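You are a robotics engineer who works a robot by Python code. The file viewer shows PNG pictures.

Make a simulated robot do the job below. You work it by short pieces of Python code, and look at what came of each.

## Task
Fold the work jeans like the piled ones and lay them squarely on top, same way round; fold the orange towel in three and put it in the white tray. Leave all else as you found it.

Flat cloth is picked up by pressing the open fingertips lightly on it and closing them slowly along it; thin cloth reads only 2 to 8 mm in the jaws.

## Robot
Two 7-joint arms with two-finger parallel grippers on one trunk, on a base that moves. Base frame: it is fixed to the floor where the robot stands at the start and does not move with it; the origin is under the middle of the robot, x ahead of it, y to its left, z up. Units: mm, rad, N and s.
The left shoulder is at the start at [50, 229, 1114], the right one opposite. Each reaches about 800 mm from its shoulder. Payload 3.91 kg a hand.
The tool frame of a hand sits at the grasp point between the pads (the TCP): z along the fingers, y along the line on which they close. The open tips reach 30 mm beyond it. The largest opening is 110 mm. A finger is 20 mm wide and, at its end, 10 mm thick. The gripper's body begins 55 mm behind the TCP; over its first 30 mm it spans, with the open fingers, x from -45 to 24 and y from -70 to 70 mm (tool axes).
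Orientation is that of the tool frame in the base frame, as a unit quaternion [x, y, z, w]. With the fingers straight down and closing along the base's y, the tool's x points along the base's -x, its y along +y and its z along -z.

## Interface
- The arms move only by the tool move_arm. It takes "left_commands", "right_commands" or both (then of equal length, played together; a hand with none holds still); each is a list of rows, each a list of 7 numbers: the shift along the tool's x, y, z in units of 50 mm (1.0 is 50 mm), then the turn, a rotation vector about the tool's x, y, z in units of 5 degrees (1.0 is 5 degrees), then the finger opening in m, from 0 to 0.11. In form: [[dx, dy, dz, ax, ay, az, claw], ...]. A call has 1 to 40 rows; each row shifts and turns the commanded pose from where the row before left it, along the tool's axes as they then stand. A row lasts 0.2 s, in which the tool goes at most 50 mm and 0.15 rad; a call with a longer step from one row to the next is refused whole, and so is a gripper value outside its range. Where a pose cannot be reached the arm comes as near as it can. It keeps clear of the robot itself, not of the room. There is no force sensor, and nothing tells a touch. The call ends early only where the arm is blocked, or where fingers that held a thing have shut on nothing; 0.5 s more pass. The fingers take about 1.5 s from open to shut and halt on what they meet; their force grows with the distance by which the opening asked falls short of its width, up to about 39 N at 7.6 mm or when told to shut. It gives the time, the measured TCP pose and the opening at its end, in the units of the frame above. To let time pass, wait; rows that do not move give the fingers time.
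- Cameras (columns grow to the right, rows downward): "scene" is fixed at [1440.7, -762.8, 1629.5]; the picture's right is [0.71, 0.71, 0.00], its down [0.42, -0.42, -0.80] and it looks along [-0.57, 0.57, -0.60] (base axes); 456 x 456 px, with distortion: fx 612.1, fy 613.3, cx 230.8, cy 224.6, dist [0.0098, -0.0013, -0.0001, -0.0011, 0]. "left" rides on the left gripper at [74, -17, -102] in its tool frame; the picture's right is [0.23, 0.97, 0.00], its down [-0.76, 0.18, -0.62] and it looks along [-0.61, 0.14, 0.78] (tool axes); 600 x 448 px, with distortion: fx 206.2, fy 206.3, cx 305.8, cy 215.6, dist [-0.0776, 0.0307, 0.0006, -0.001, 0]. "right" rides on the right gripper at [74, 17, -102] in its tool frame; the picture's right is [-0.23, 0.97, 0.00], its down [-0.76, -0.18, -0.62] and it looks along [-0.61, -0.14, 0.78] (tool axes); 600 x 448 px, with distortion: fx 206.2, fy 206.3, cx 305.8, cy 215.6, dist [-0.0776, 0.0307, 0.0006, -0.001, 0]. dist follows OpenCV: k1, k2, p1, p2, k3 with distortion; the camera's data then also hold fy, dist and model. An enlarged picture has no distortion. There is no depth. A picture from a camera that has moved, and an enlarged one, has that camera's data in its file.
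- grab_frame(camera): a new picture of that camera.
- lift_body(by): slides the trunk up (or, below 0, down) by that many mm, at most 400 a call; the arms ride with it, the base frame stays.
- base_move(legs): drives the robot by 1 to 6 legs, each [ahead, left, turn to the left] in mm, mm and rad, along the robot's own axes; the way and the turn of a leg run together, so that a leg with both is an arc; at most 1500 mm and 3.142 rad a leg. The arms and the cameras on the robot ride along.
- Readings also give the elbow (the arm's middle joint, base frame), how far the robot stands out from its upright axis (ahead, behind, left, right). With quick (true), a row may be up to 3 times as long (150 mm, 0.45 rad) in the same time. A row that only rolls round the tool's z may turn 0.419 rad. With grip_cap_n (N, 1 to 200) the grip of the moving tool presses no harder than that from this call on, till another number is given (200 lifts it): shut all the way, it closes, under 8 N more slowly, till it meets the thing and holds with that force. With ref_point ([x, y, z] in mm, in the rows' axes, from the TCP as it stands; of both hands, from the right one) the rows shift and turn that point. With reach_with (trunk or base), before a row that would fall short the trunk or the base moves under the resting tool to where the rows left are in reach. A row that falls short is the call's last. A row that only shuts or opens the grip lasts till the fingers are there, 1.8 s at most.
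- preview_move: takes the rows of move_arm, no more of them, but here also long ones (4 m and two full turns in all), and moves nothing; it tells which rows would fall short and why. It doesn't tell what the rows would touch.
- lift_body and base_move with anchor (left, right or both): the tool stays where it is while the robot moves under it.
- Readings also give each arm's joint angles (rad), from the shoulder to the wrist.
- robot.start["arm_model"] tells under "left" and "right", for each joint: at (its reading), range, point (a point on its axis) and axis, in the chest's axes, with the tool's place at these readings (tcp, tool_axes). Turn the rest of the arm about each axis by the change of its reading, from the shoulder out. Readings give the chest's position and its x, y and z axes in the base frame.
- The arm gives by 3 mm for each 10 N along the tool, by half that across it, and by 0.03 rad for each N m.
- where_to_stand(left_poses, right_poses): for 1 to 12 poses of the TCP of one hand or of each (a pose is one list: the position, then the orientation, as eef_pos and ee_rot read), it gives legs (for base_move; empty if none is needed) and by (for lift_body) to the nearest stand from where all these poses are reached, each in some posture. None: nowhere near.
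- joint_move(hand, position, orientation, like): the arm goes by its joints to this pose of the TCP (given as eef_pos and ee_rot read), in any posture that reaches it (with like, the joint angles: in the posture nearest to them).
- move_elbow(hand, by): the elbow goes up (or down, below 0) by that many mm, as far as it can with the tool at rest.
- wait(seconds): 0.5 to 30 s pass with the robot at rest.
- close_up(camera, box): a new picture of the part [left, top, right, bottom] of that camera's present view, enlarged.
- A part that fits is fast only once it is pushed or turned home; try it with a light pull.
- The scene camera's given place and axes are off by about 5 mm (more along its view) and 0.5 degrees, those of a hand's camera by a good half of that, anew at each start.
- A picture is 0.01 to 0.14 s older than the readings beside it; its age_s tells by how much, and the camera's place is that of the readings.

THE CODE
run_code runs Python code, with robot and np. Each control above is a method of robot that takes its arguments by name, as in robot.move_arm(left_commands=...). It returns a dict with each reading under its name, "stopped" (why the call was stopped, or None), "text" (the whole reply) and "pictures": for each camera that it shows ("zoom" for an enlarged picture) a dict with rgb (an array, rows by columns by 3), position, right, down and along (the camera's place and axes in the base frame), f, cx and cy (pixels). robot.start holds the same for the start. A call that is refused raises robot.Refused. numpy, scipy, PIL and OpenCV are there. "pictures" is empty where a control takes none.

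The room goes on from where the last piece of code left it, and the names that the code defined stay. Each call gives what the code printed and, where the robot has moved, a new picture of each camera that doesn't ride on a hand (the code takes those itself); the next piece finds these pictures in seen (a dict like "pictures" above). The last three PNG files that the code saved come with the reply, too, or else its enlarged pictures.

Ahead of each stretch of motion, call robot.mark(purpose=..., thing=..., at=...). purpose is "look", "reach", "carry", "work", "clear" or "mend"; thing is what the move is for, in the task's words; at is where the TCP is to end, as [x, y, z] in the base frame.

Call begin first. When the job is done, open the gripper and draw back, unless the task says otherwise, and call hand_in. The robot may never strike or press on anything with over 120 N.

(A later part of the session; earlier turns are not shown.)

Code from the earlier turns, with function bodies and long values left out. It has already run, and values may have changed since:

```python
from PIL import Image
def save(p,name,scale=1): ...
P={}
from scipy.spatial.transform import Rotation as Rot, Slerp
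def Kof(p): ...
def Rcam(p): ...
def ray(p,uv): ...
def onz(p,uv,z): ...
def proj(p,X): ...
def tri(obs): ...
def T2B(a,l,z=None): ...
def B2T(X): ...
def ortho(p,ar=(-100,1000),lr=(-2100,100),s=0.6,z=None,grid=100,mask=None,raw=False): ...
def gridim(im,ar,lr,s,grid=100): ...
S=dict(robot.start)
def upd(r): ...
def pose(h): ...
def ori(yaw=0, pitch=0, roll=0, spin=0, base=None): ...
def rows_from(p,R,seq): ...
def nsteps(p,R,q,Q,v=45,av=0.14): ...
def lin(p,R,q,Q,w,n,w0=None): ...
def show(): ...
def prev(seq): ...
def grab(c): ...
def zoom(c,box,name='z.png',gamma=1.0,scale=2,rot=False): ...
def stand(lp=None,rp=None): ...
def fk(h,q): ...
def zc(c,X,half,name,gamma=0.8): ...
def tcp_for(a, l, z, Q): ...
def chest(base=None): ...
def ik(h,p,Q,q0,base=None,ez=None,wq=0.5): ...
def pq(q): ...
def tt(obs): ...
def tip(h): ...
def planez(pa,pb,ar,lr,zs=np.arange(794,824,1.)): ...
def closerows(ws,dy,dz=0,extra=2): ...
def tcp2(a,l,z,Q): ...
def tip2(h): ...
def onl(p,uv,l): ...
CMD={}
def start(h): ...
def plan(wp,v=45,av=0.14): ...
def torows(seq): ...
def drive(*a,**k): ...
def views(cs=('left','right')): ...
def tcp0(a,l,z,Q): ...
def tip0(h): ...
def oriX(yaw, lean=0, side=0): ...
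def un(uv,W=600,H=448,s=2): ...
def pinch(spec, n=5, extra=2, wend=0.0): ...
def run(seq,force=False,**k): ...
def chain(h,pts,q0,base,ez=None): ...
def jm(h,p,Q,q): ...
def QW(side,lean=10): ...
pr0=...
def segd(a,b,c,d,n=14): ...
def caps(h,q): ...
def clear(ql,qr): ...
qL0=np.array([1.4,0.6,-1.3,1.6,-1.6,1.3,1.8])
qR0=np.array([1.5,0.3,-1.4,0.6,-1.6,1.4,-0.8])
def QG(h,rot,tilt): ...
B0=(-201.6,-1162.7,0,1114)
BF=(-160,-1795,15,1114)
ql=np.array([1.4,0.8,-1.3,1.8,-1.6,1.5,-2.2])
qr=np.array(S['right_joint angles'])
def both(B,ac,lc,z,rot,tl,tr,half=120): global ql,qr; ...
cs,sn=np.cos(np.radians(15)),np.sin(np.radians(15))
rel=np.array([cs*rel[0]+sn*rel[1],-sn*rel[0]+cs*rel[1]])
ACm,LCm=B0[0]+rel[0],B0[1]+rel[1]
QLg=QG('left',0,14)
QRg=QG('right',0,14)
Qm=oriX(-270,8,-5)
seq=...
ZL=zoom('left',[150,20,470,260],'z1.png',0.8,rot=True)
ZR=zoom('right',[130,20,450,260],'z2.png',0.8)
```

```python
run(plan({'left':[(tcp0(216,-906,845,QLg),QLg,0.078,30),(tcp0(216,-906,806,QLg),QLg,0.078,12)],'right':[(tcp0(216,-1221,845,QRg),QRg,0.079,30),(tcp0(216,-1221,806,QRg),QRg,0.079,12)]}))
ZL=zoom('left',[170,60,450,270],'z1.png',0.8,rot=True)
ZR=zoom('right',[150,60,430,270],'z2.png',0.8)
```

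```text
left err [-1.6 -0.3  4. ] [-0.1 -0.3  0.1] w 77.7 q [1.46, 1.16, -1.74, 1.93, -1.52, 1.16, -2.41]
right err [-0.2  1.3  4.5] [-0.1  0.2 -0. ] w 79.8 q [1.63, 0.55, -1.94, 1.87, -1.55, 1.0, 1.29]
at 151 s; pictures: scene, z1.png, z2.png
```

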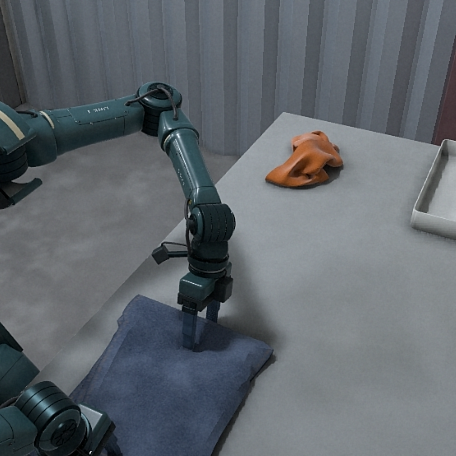

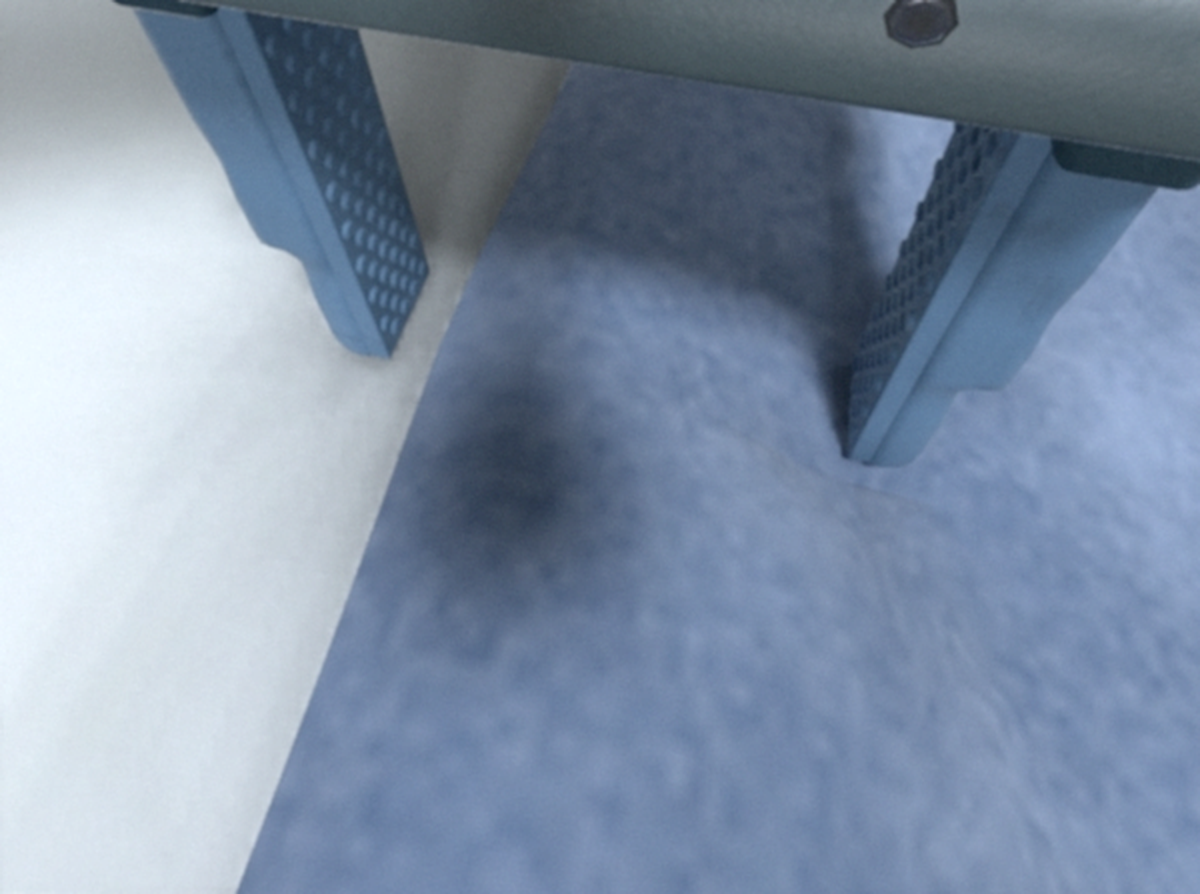

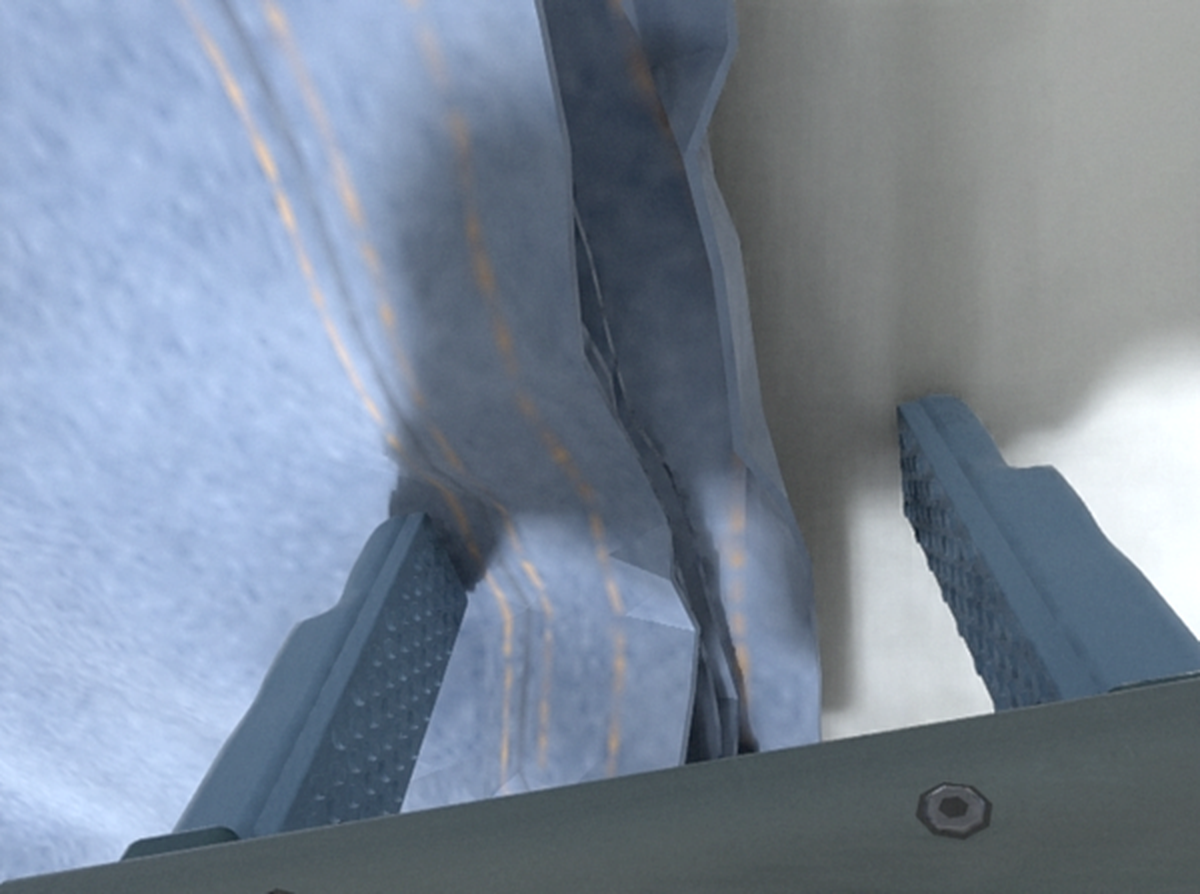

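```python
robot.mark(purpose='carry',thing='folded work jeans onto the pile',at=tcp0(544,-1896,870,QG('right',90,-5)).tolist())
seq={'left':[],'right':[]}
for h,lin_,sg,tmax in(('left',-943.8,1,38),('right',-1182.7,-1,40)):
    for w in(72,65,58,51,44,38,33,28):
        t=min(np.degrees(np.arcsin(19/w)),tmax);tr=np.radians(t)
        zo=797.+3*(t-14)/26
        Q=QG(h,0,t)
        seq[h].append((tcp0(216,lin_+sg*w/2*np.cos(tr),zo+w/2*np.sin(tr),Q),Q,w/1000))
    p,Q,_=seq[h][-1]
    for k,w in enumerate((0.018,0,0,0,0)):
        seq[h].append((p+[0,0,min(k+1,3)*2.],Q,w))
run(seq)
ZL=zoom('left',[170,60,450,270],'z1.png',0.8,rot=True)
ZR=zoom('right',[150,60,430,270],'z2.png',0.8)
```

```text
left err [-1.7 -1.4  2.9] [ 0.1 -0.2 -0.1] w 11.6 q [1.31, 1.24, -1.66, 1.82, -1.08, 0.96, -2.83]
right err [0.3 2.5 2.8] [0.5 0.2 0.2] w 13.6 q [1.43, 0.74, -1.82, 1.89, -1.38, 0.65, 0.94]
at 154 s; pictures: scene, z1.png, z2.png
```

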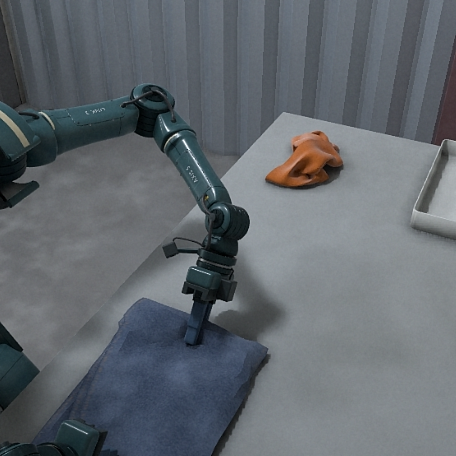

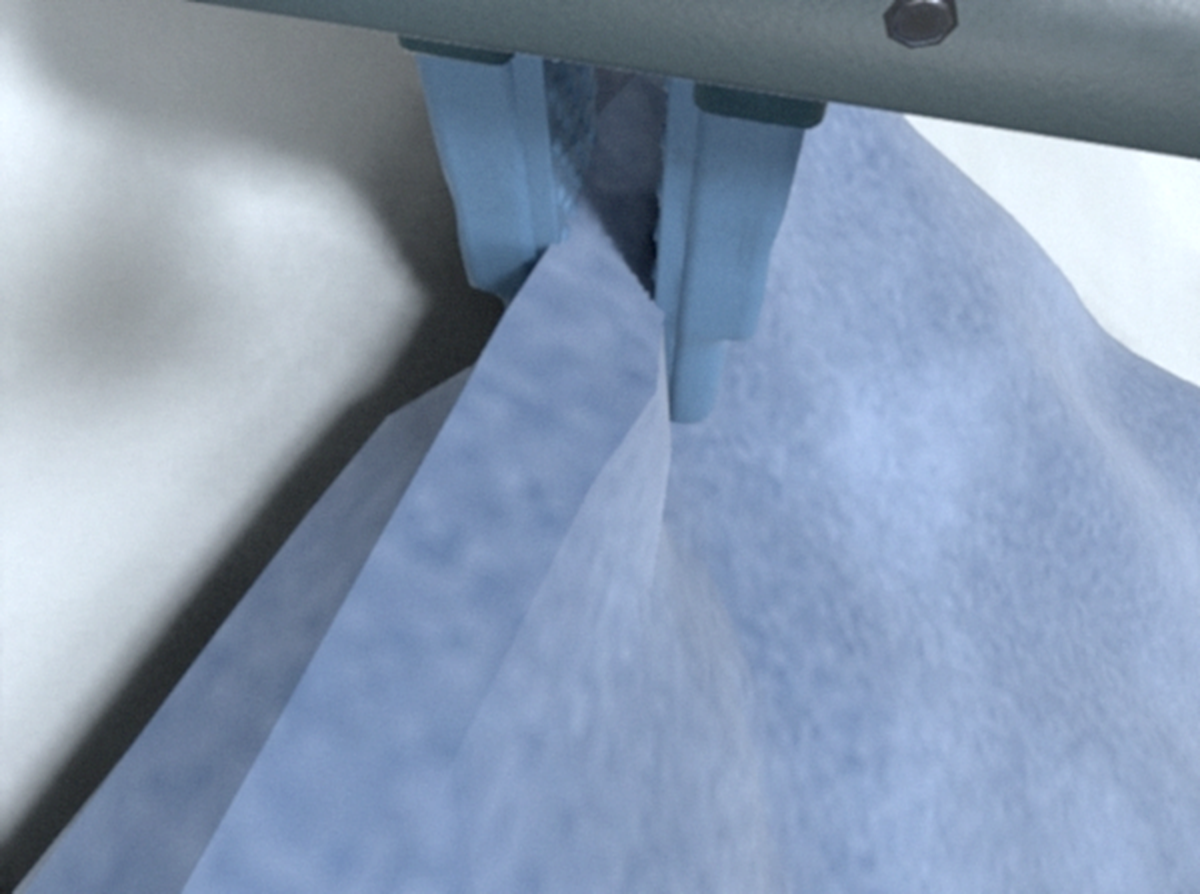

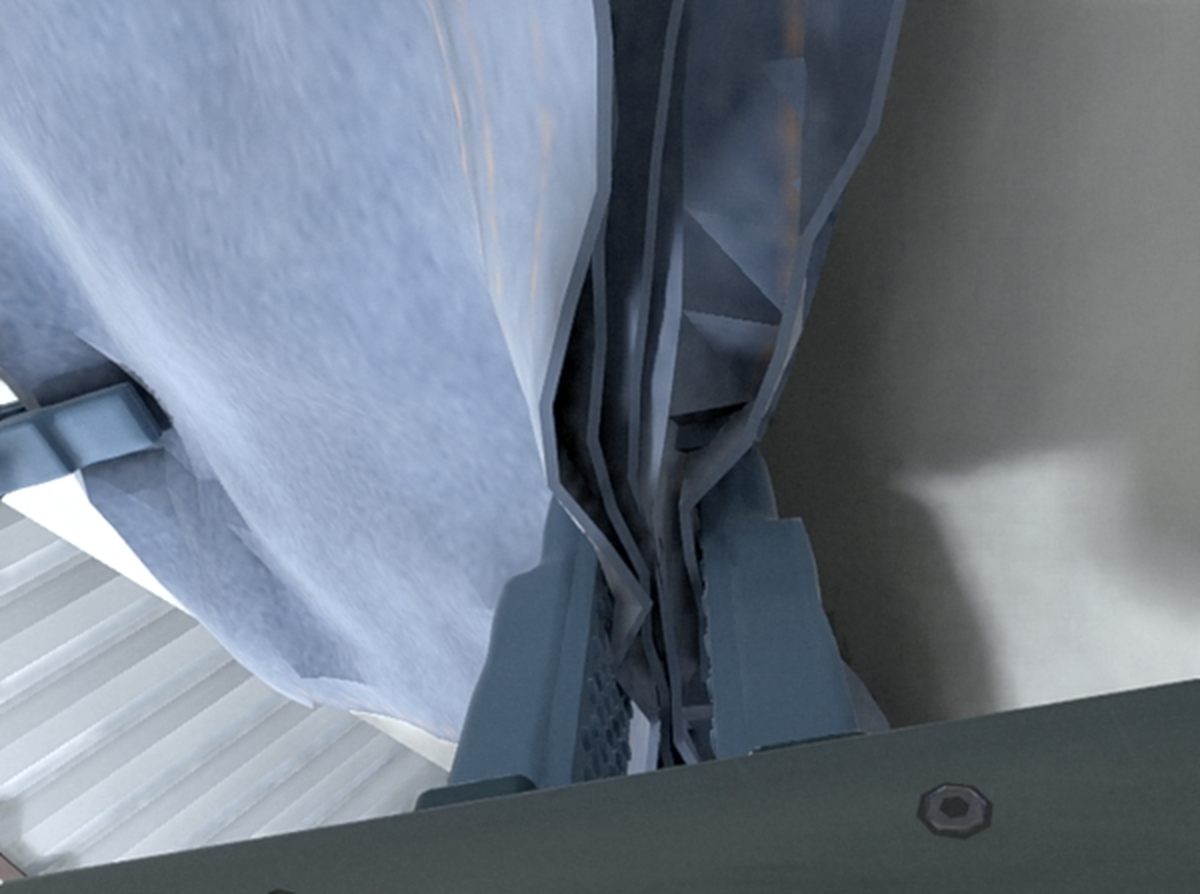

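```python
print(tip0('left'),tip0('right'))
def grips(ac,lc,z,rot,tl,tr,half=129,w=0,v=40):
    d=np.array([-np.sin(np.radians(rot)),np.cos(np.radians(rot))])*half
    Ql,Qr=QG('left',rot,tl),QG('right',rot,tr)
    return (tcp0(ac+d[0],lc+d[1],z,Ql),Ql,w,v),(tcp0(ac-d[0],lc-d[1],z,Qr),Qr,w,v)
def gplan(lst):
    return plan({'left':[x[0] for x in lst],'right':[x[1] for x in lst]})
run(gplan([grips(216,-1062,870,0,38,40,v=18),grips(235,-1090,965,6,38,38,v=30)]))
zoom('scene',[0,180,276,456],'z1.png',0.8,scale=2.5);views()
```

```text
[ 214.4 -934.2  817.3] [  216.4 -1190.7   818. ]
left err [-1.1 -1.8 -1.2] [0.2 0.2 0.1] w 11.0 q [1.56, 1.26, -1.5, 1.98, -1.07, 1.16, -2.41]
right err [-0.1  2.7 -1.8] [ 0.  -0.2  0.2] w 13.3 q [1.65, 0.77, -1.61, 1.79, -1.07, 1.06, 0.81]
at 157 s; pictures: scene, z1.png, left.png, right.png
```

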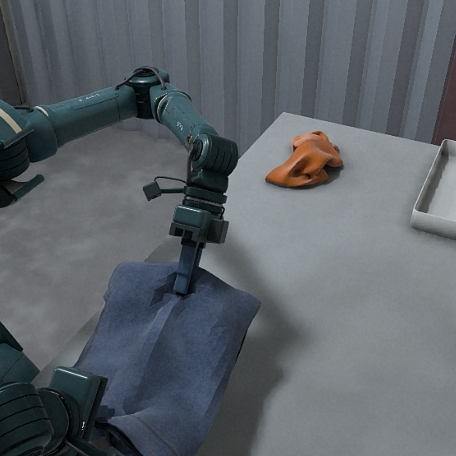

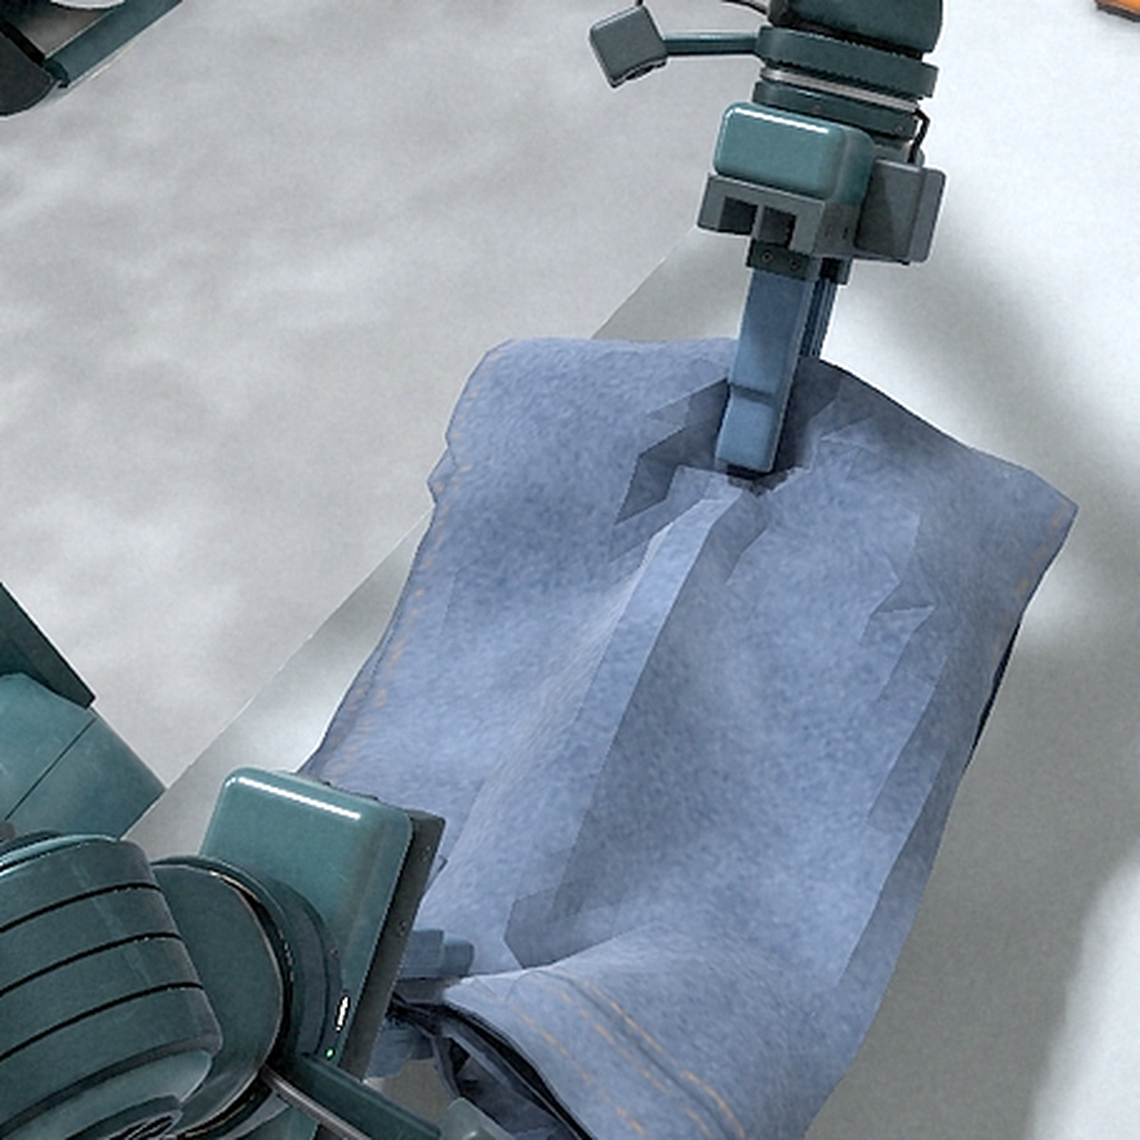

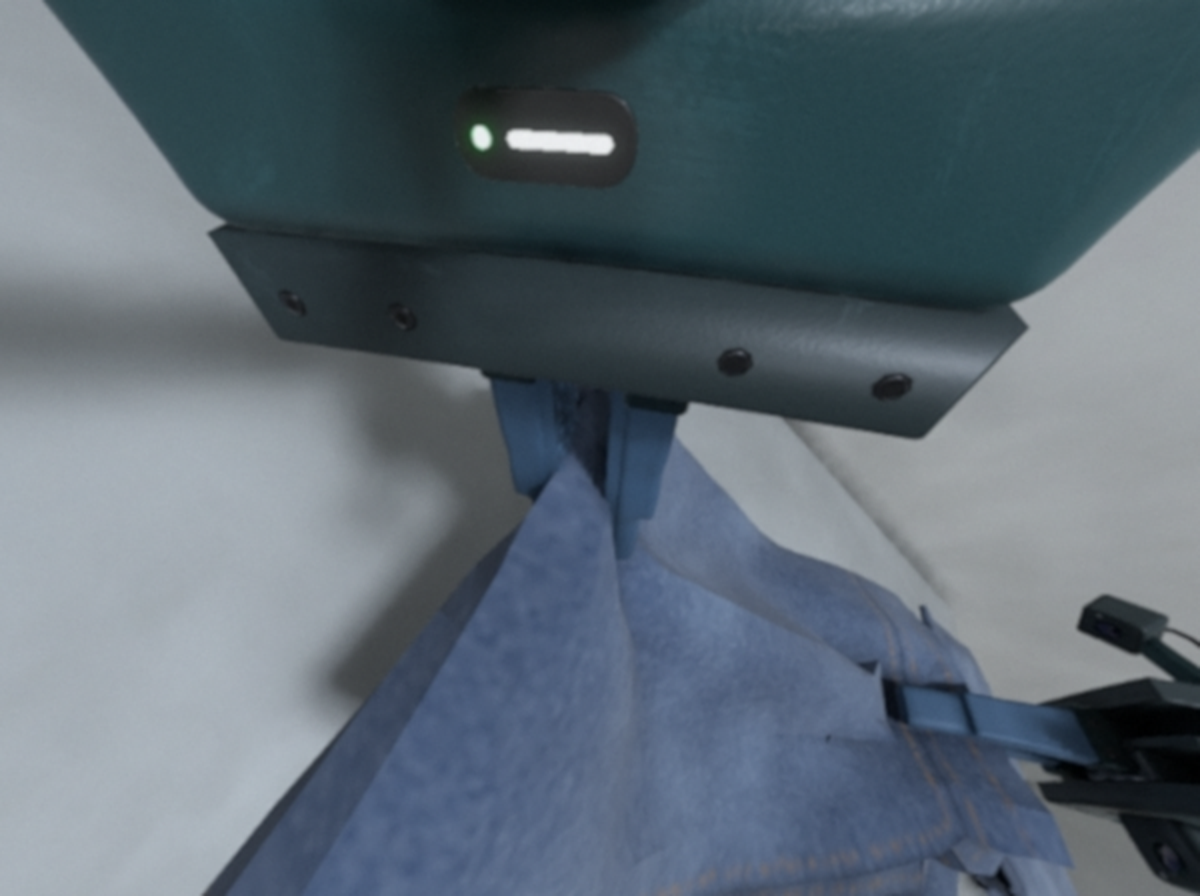

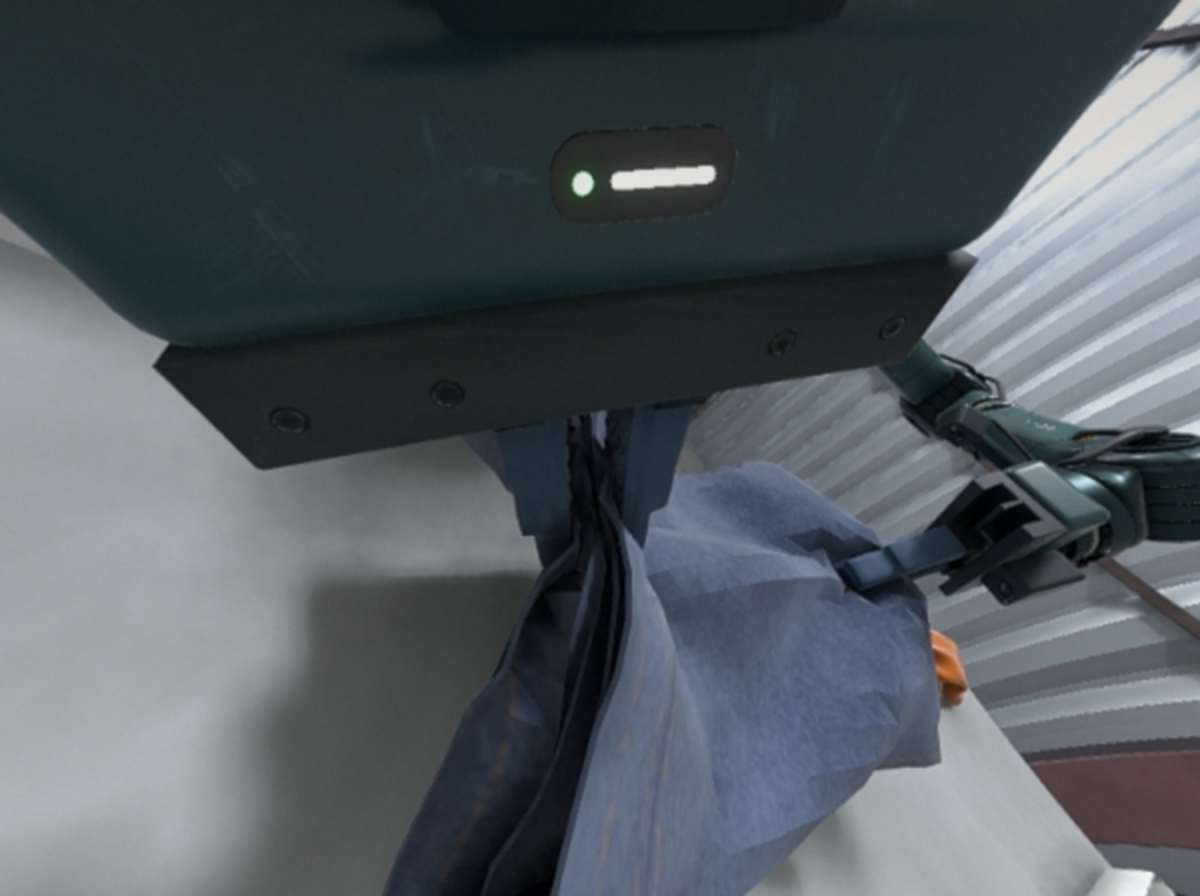

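```python
run(gplan([grips(242,-1230,990,30,37,32,126,v=35),grips(246,-1362,990,55,35,24,124,v=35)]))
show()
b=S['robot x, y, heading']
r=upd(robot.base_move(legs=[[0.,-480.,0.]]));CMD.clear()
print(r['stopped']);show()
views()
```

```text
left err [ 0.7 -0.9 -0.8] [ 0.1 -0.1  0.4] w 11.0 q [1.86, 0.05, -1.58, 2.08, -1.93, 1.37, -0.07]
right err [-0.7  1.  -0.6] [ 0.5 -0.1  0.4] w 13.0 q [1.72, 0.53, -1.63, 0.77, -1.15, 1.95, -0.63]
left T [  131.  -1281.9  1013.8] w 11.0 zaxis [0.47, -0.33, -0.82] q [1.862, 0.049, -1.578, 2.08, -1.929, 1.368, -0.066] elbow [ 151.9 -942.4 1204.1]
right T [  356.9 -1439.1  1016.8] w 13.0 zaxis [-0.34, 0.24, -0.91] q [1.723, 0.531, -1.627, 0.771, -1.154, 1.951, -0.63] elbow [  127.7 -1535.   1155.9]
base T [ -201.6 -1163.1  1115.2] head -0.1 out [670.0, 300.0, 300.0, 420.0] t 160.0 stopped None
None
left T [  128.1 -1747.4  1013.6] w 11.0 zaxis [0.47, -0.33, -0.82] q [1.862, 0.049, -1.578, 2.08, -1.929, 1.367, -0.066] elbow [  150.9 -1406.6  1204.1]
right T [  353.  -1905.9  1016.4] w 13.0 zaxis [-0.34, 0.24, -0.91] q [1.723, 0.531, -1.627, 0.771, -1.155, 1.953, -0.63] elbow [  122.2 -1999.7  1155.9]
base T [ -201.4 -1628.9  1115.3] head -0.5 out [670.0, 300.0, 300.0, 420.0] t 164.7 stopped None
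at 166 s; pictures: scene, left.png, right.png
```

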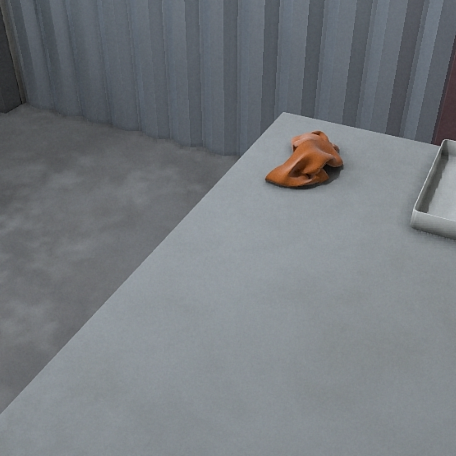

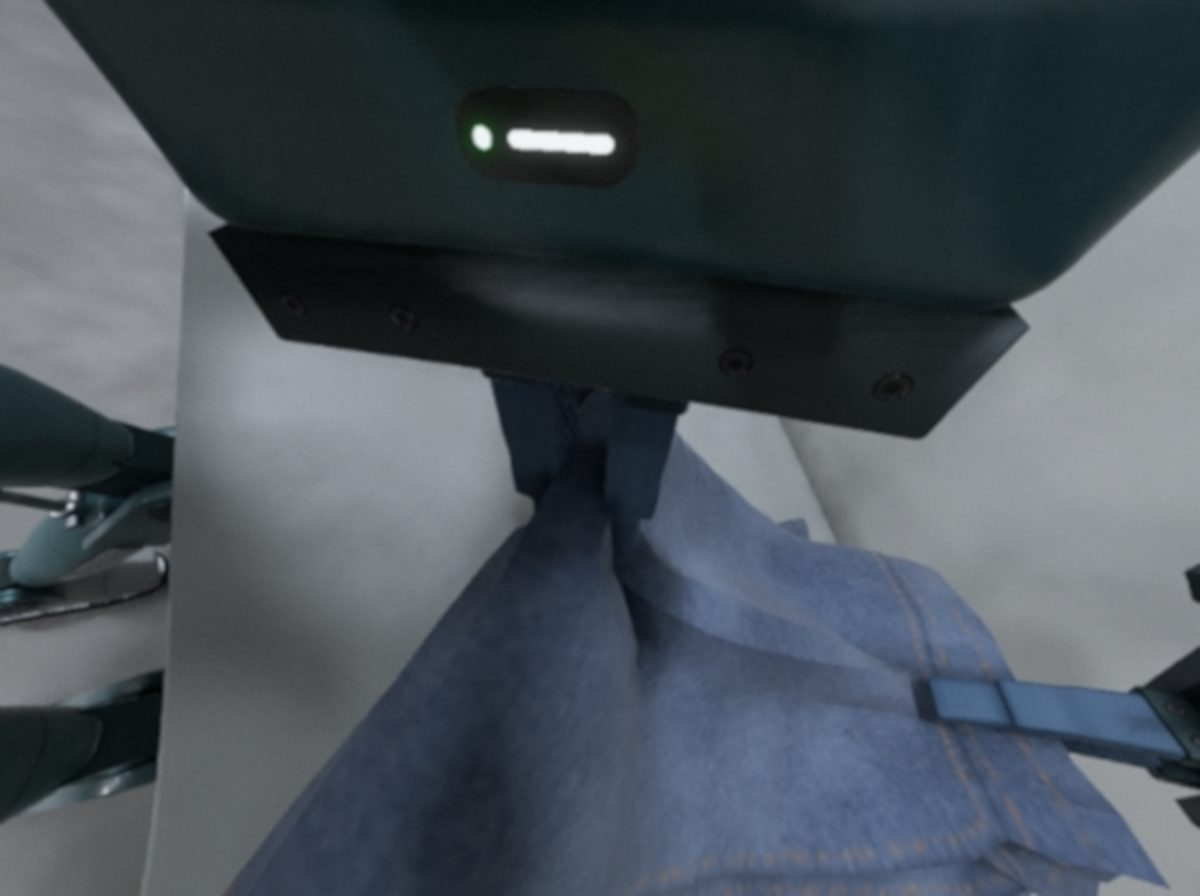

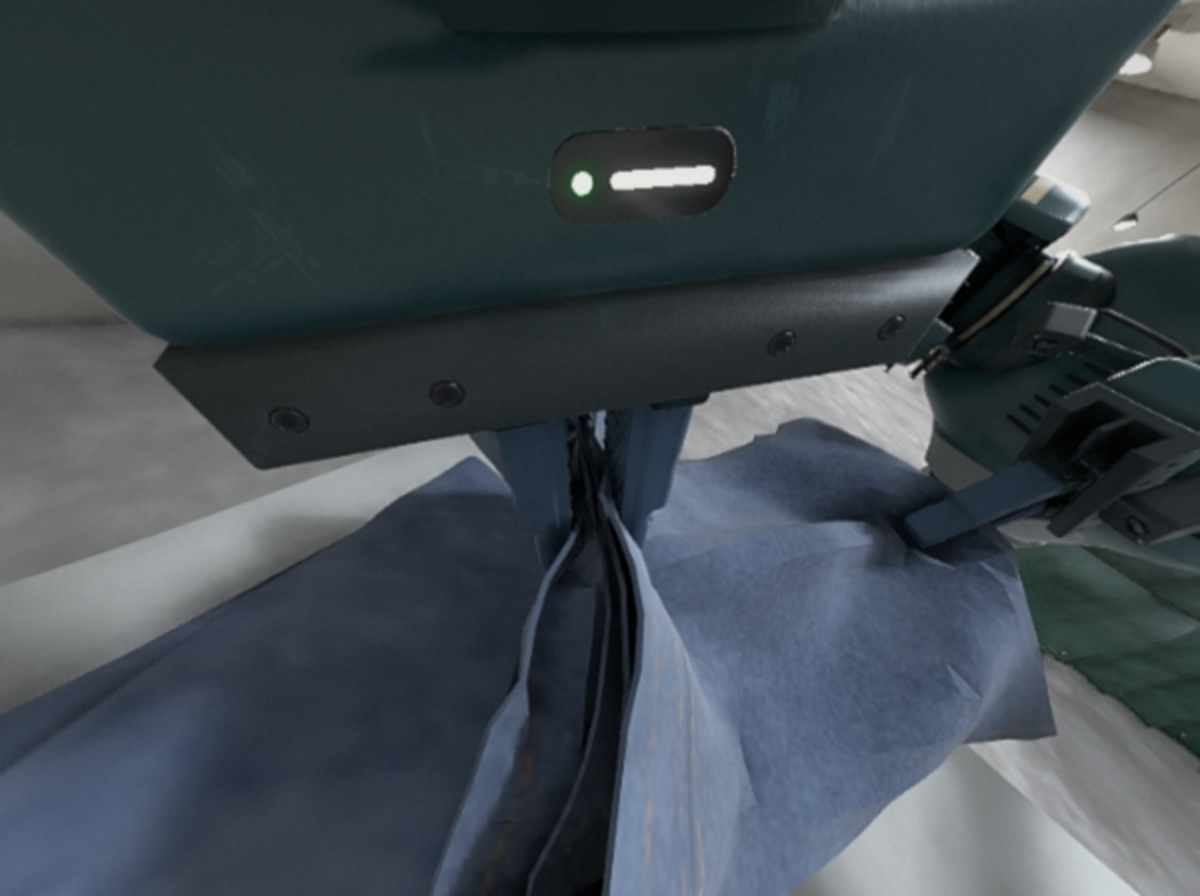

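```python
ortho(P['right'],ar=(150,700),lr=(-2150,-1750),s=2,z=843,grid=50).save('o1.png')
print(B2T(onz(P['left'],[(517,163),(599,137)],30)),B2T(onz(P['left'],[(514,214),(514,100)],450)))
for hd,ab,lb in((15,-165,-1770),(15,-165,-1790),(10,-155,-1780),(20,-180,-1790)):
  for tl,tr in((35,-5),(40,-8),(40,-12)):
    B=(ab,lb,hd,1114)
    L,R_=grips(424,-1896,880,90,tl,tr,121)
    ql,e1,el=ik('left',L[0],L[1],np.array([1.38,-0.32,-1.62,1.42,-2.36,1.51,-0.06]),B)
    qr,e2,er=ik('right',R_[0],R_[1],np.array([1.7,0.41,-1.9,0.69,-1.3,1.41,-1.03]),B)
    print(B,tl,tr,pq(ql),round(e1),pq(qr),round(e2),clear(ql,qr))
```

```text
[[ -114.6 -1504.5    30. ]
 [ -276.4 -1548.6    30. ]] [[  -48.3 -1481.8   450. ]
 [  -41.8 -1750.8   450. ]]
(-165, -1770, 15, 1114) 35 -5 [1.36, -0.39, -1.57, 1.33, -2.39, 1.52, -0.11] 2 [1.66, 0.43, -1.91, 0.67, -1.32, 1.37, -1.1] 0 (21, 135)
(-165, -1770, 15, 1114) 40 -8 [1.31, -0.39, -1.58, 1.37, -2.53, 1.55, -0.09] 0 [1.68, 0.49, -1.93, 0.79, -1.36, 1.3, -1.03] 0 (35, 125)
(-165, -1770, 15, 1114) 40 -12 [1.31, -0.39, -1.58, 1.37, -2.53, 1.55, -0.09] 0 [1.7, 0.55, -1.95, 0.93, -1.42, 1.22, -0.94] 0 (46, 125)
(-165, -1790, 15, 1114) 35 -5 [1.4, -0.33, -1.6, 1.4, -2.35, 1.51, -0.08] 0 [1.65, 0.38, -1.91, 0.63, -1.32, 1.37, -1.08] 0 (26, 140)
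(-165, -1790, 15, 1114) 40 -8 [1.4, -0.33, -1.65, 1.45, -2.43, 1.51, -0.01] 0 [1.67, 0.44, -1.93, 0.76, -1.35, 1.31, -1.01] 0 (42, 130)
(-165, -1790, 15, 1114) 40 -12 [1.4, -0.33, -1.65, 1.45, -2.43, 1.51, -0.01] 0 [1.7, 0.5, -1.95, 0.9, -1.42, 1.23, -0.92] 0 (54, 130)
(-155, -1780, 10, 1114) 35 -5 [1.4, -0.27, -1.6, 1.47, -2.35, 1.57, -0.0] 0 [1.63, 0.24, -1.9, 0.51, -1.31, 1.39, -1.15] 0 (12, 143)
(-155, -1780, 10, 1114) 40 -8 [1.4, -0.27, -1.64, 1.52, -2.43, 1.58, 0.06] 0 [1.65, 0.31, -1.91, 0.67, -1.34, 1.32, -1.06] 0 (34, 132)
(-155, -1780, 10, 1114) 40 -12 [1.4, -0.27, -1.64, 1.52, -2.43, 1.58, 0.06] 0 [1.68, 0.38, -1.93, 0.83, -1.4, 1.23, -0.96] 0 (49, 132)
(-180, -1790, 20, 1114) 35 -5 [1.36, -0.39, -1.57, 1.32, -2.38, 1.44, -0.19] 10 [1.66, 0.51, -1.92, 0.69, -1.32, 1.36, -1.07] 0 (37, 136)
(-180, -1790, 20, 1114) 40 -8 [1.3, -0.39, -1.57, 1.36, -2.53, 1.47, -0.17] 7 [1.68, 0.56, -1.94, 0.81, -1.36, 1.3, -1.0] 0 (48, 127)
(-180, -1790, 20, 1114) 40 -12 [1.3, -0.39, -1.57, 1.36, -2.53, 1.47, -0.17] 7 [1.71, 0.62, -1.96, 0.94, -1.43, 1.23, -0.91] 0 (59, 127)
at 166 s; pictures: o1.png
```

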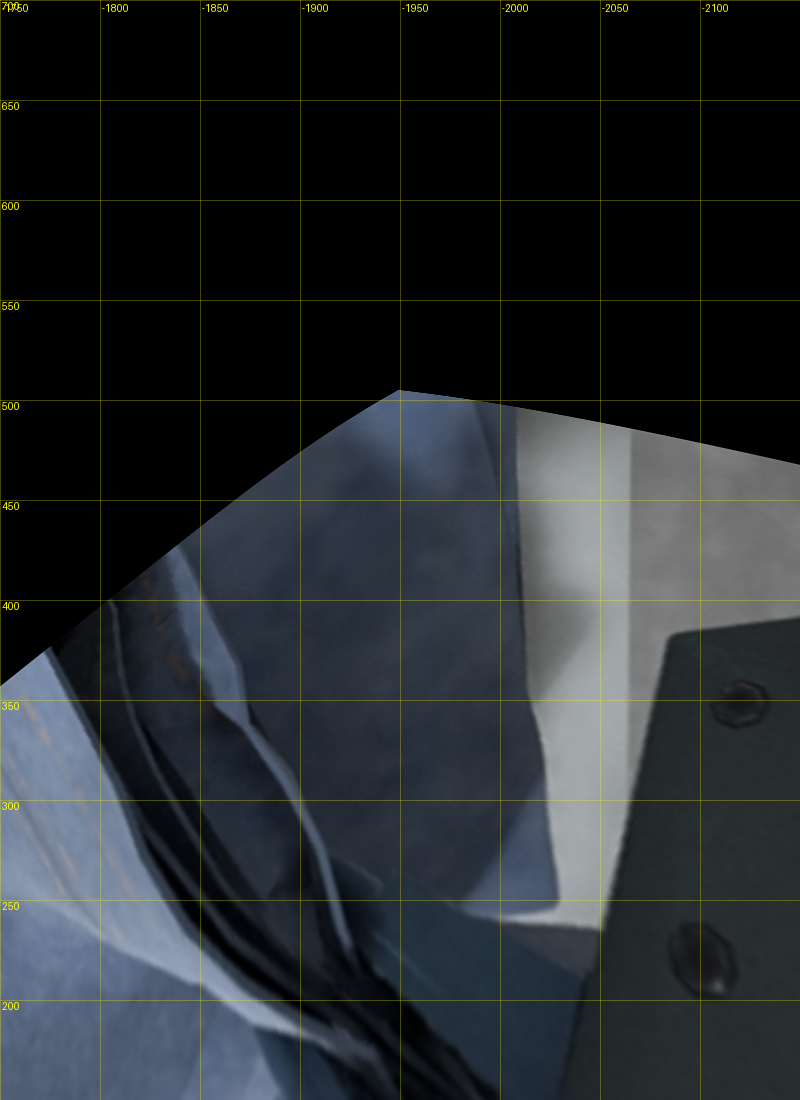

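```python
drive(-163,-1800,14);show()
seq=gplan([grips(424,-1896,965,90,38,-6,121,v=35),grips(424,-1896,905,90,38,-6,121,v=20)])
prev(seq)
```

```text
left T [  187.2 -1830.3  1012.7] w 11.0 zaxis [0.54, -0.2, -0.82] q [1.861, 0.047, -1.58, 2.079, -1.932, 1.367, -0.07] elbow [  121.8 -1496.   1204. ]
right T [  444.1 -1925.9  1015.5] w 13.0 zaxis [-0.39, 0.14, -0.91] q [1.719, 0.531, -1.627, 0.771, -1.154, 1.953, -0.627] elbow [  246.2 -2076.7  1154.9]
base T [ -159.6 -1799.1  1115.2] head 14.4 out [670.0, 300.0, 300.0, 420.0] t 168.3 stopped None
every row is in reach
at 169 s; pictures: scene
```

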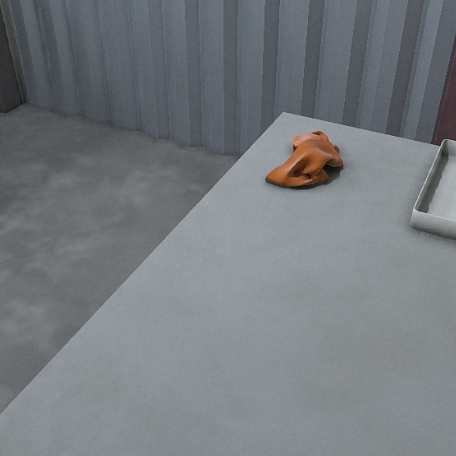

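```python
run(gplan([grips(424,-1896,965,90,38,-6,121,v=35)]))
views()
ortho(P['right'],ar=(200,750),lr=(-2100,-1650),s=2,z=843,grid=50).save('o1.png')
```

```text
left err [ 1.3 -0.6 -0.8] [ 0.2 -0.3  0.4] w 11.0 q [1.81, -0.3, -1.68, 1.5, -2.0, 1.42, 0.06]
right err [-1.1 -0.1 -1. ] [ 0.4  0.1 -0.1] w 12.8 q [1.73, 0.37, -1.7, 0.65, -1.47, 1.56, -1.06]
at 172 s; pictures: scene, left.png, right.png, o1.png
```

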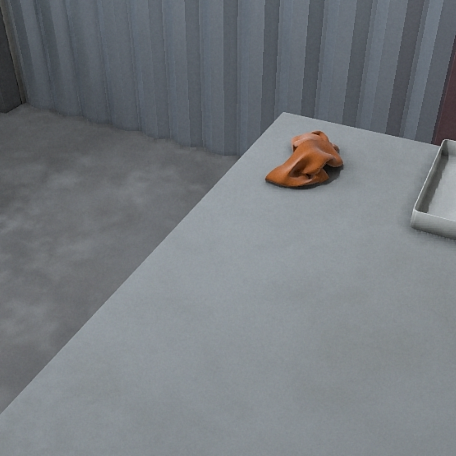

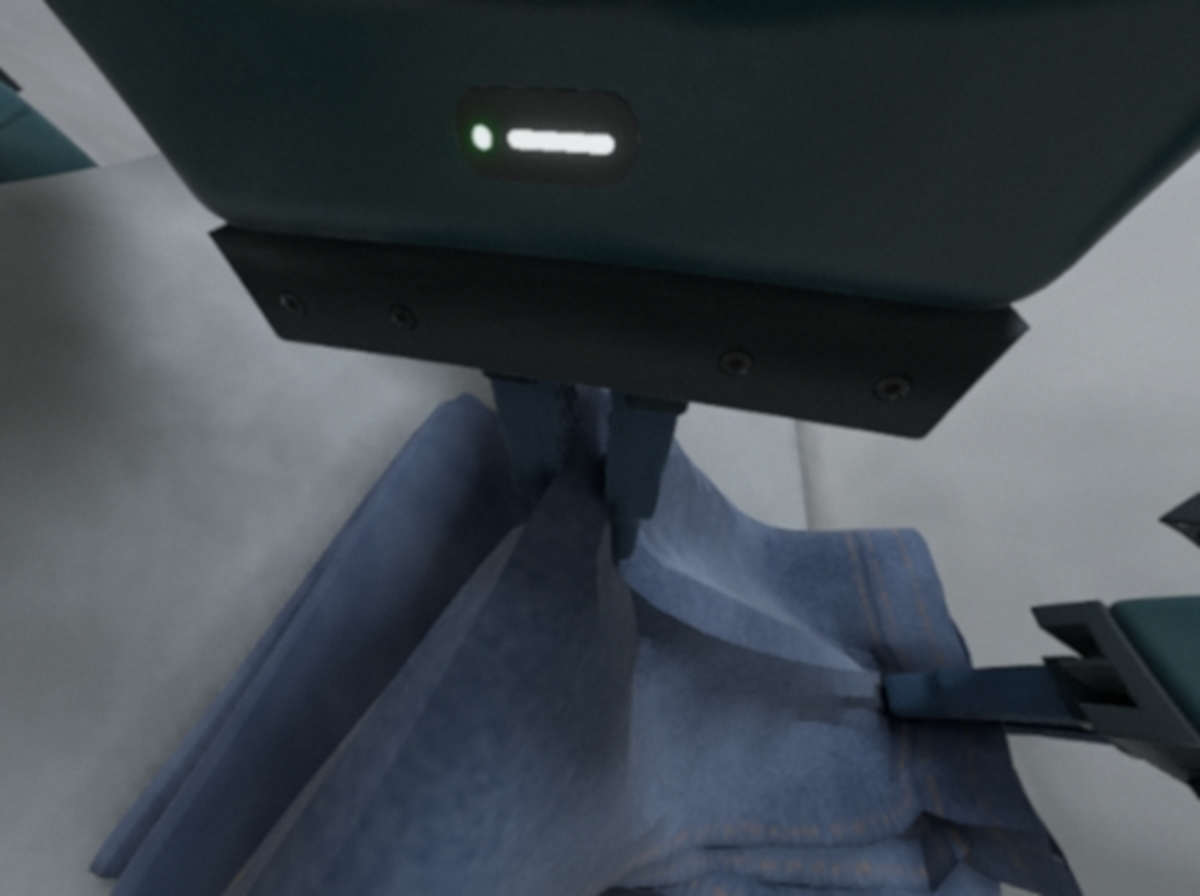

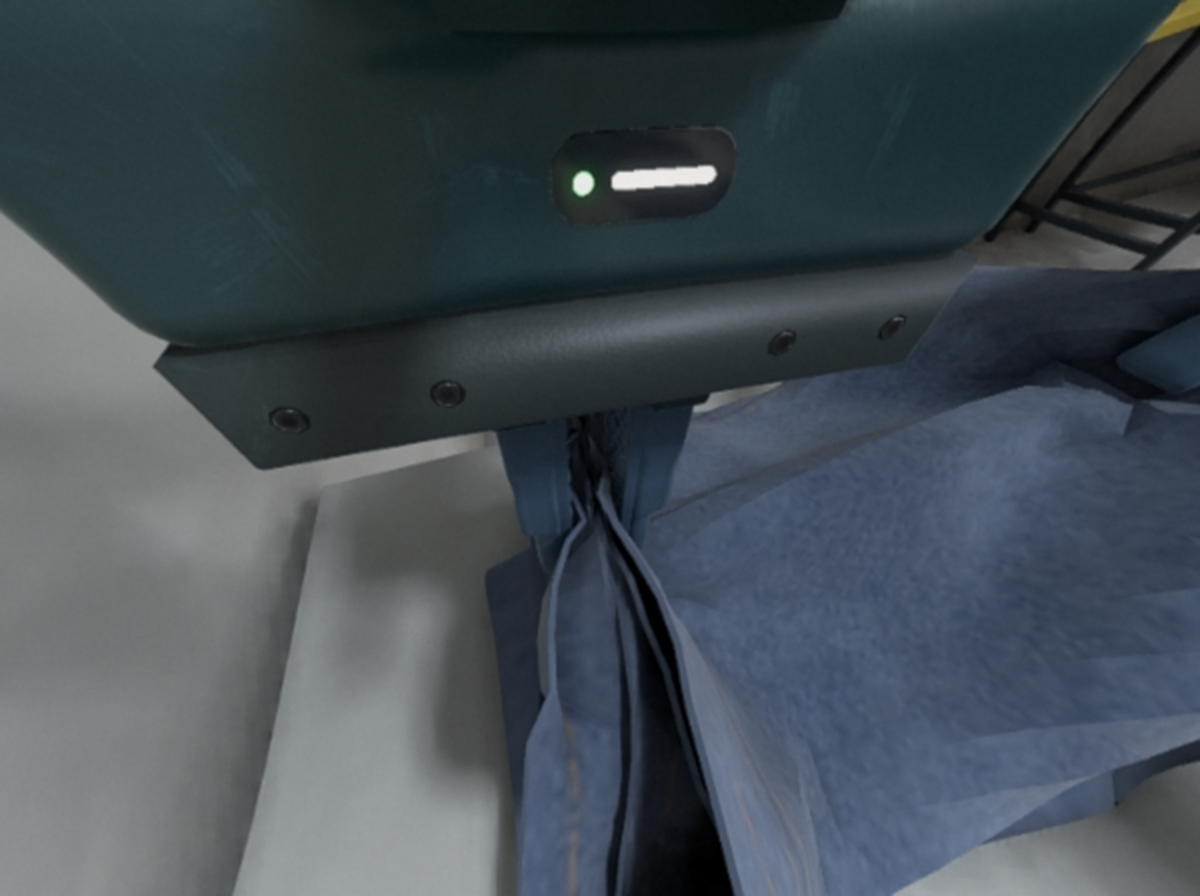

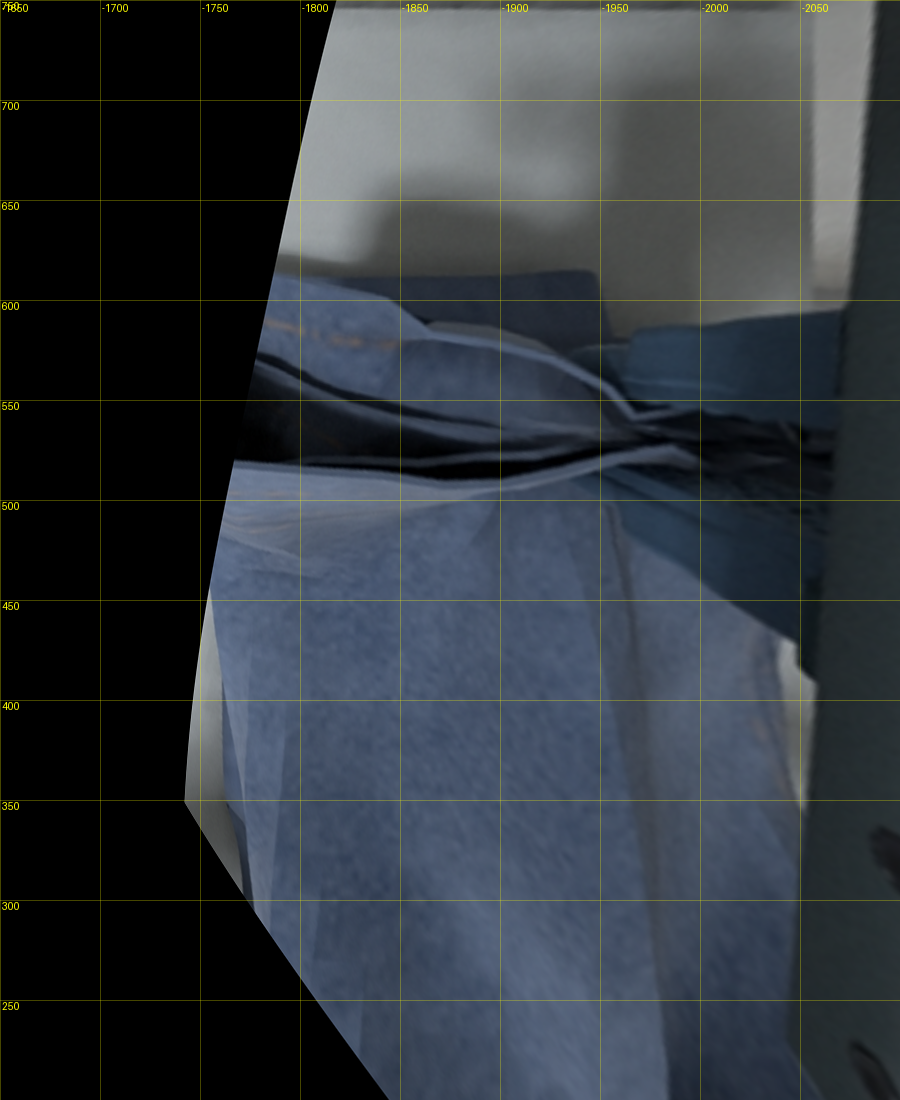

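```python
run(gplan([grips(427,-1893,905,90,38,-4,121,v=20),grips(427,-1893,872,90,38,-4,122,v=11)]))
views()
```

```text
left err [-0.2 -0.7  4.6] [1.  0.4 0.1] w 11.0 q [1.66, -0.32, -1.86, 1.5, -2.16, 1.31, 0.17]
right err [-0.   1.1  8.8] [-0.3  0.3 -0.2] w 13.3 q [1.58, 0.31, -1.7, 0.51, -1.48, 1.44, -1.12]
at 174 s; pictures: scene, left.png, right.png
```

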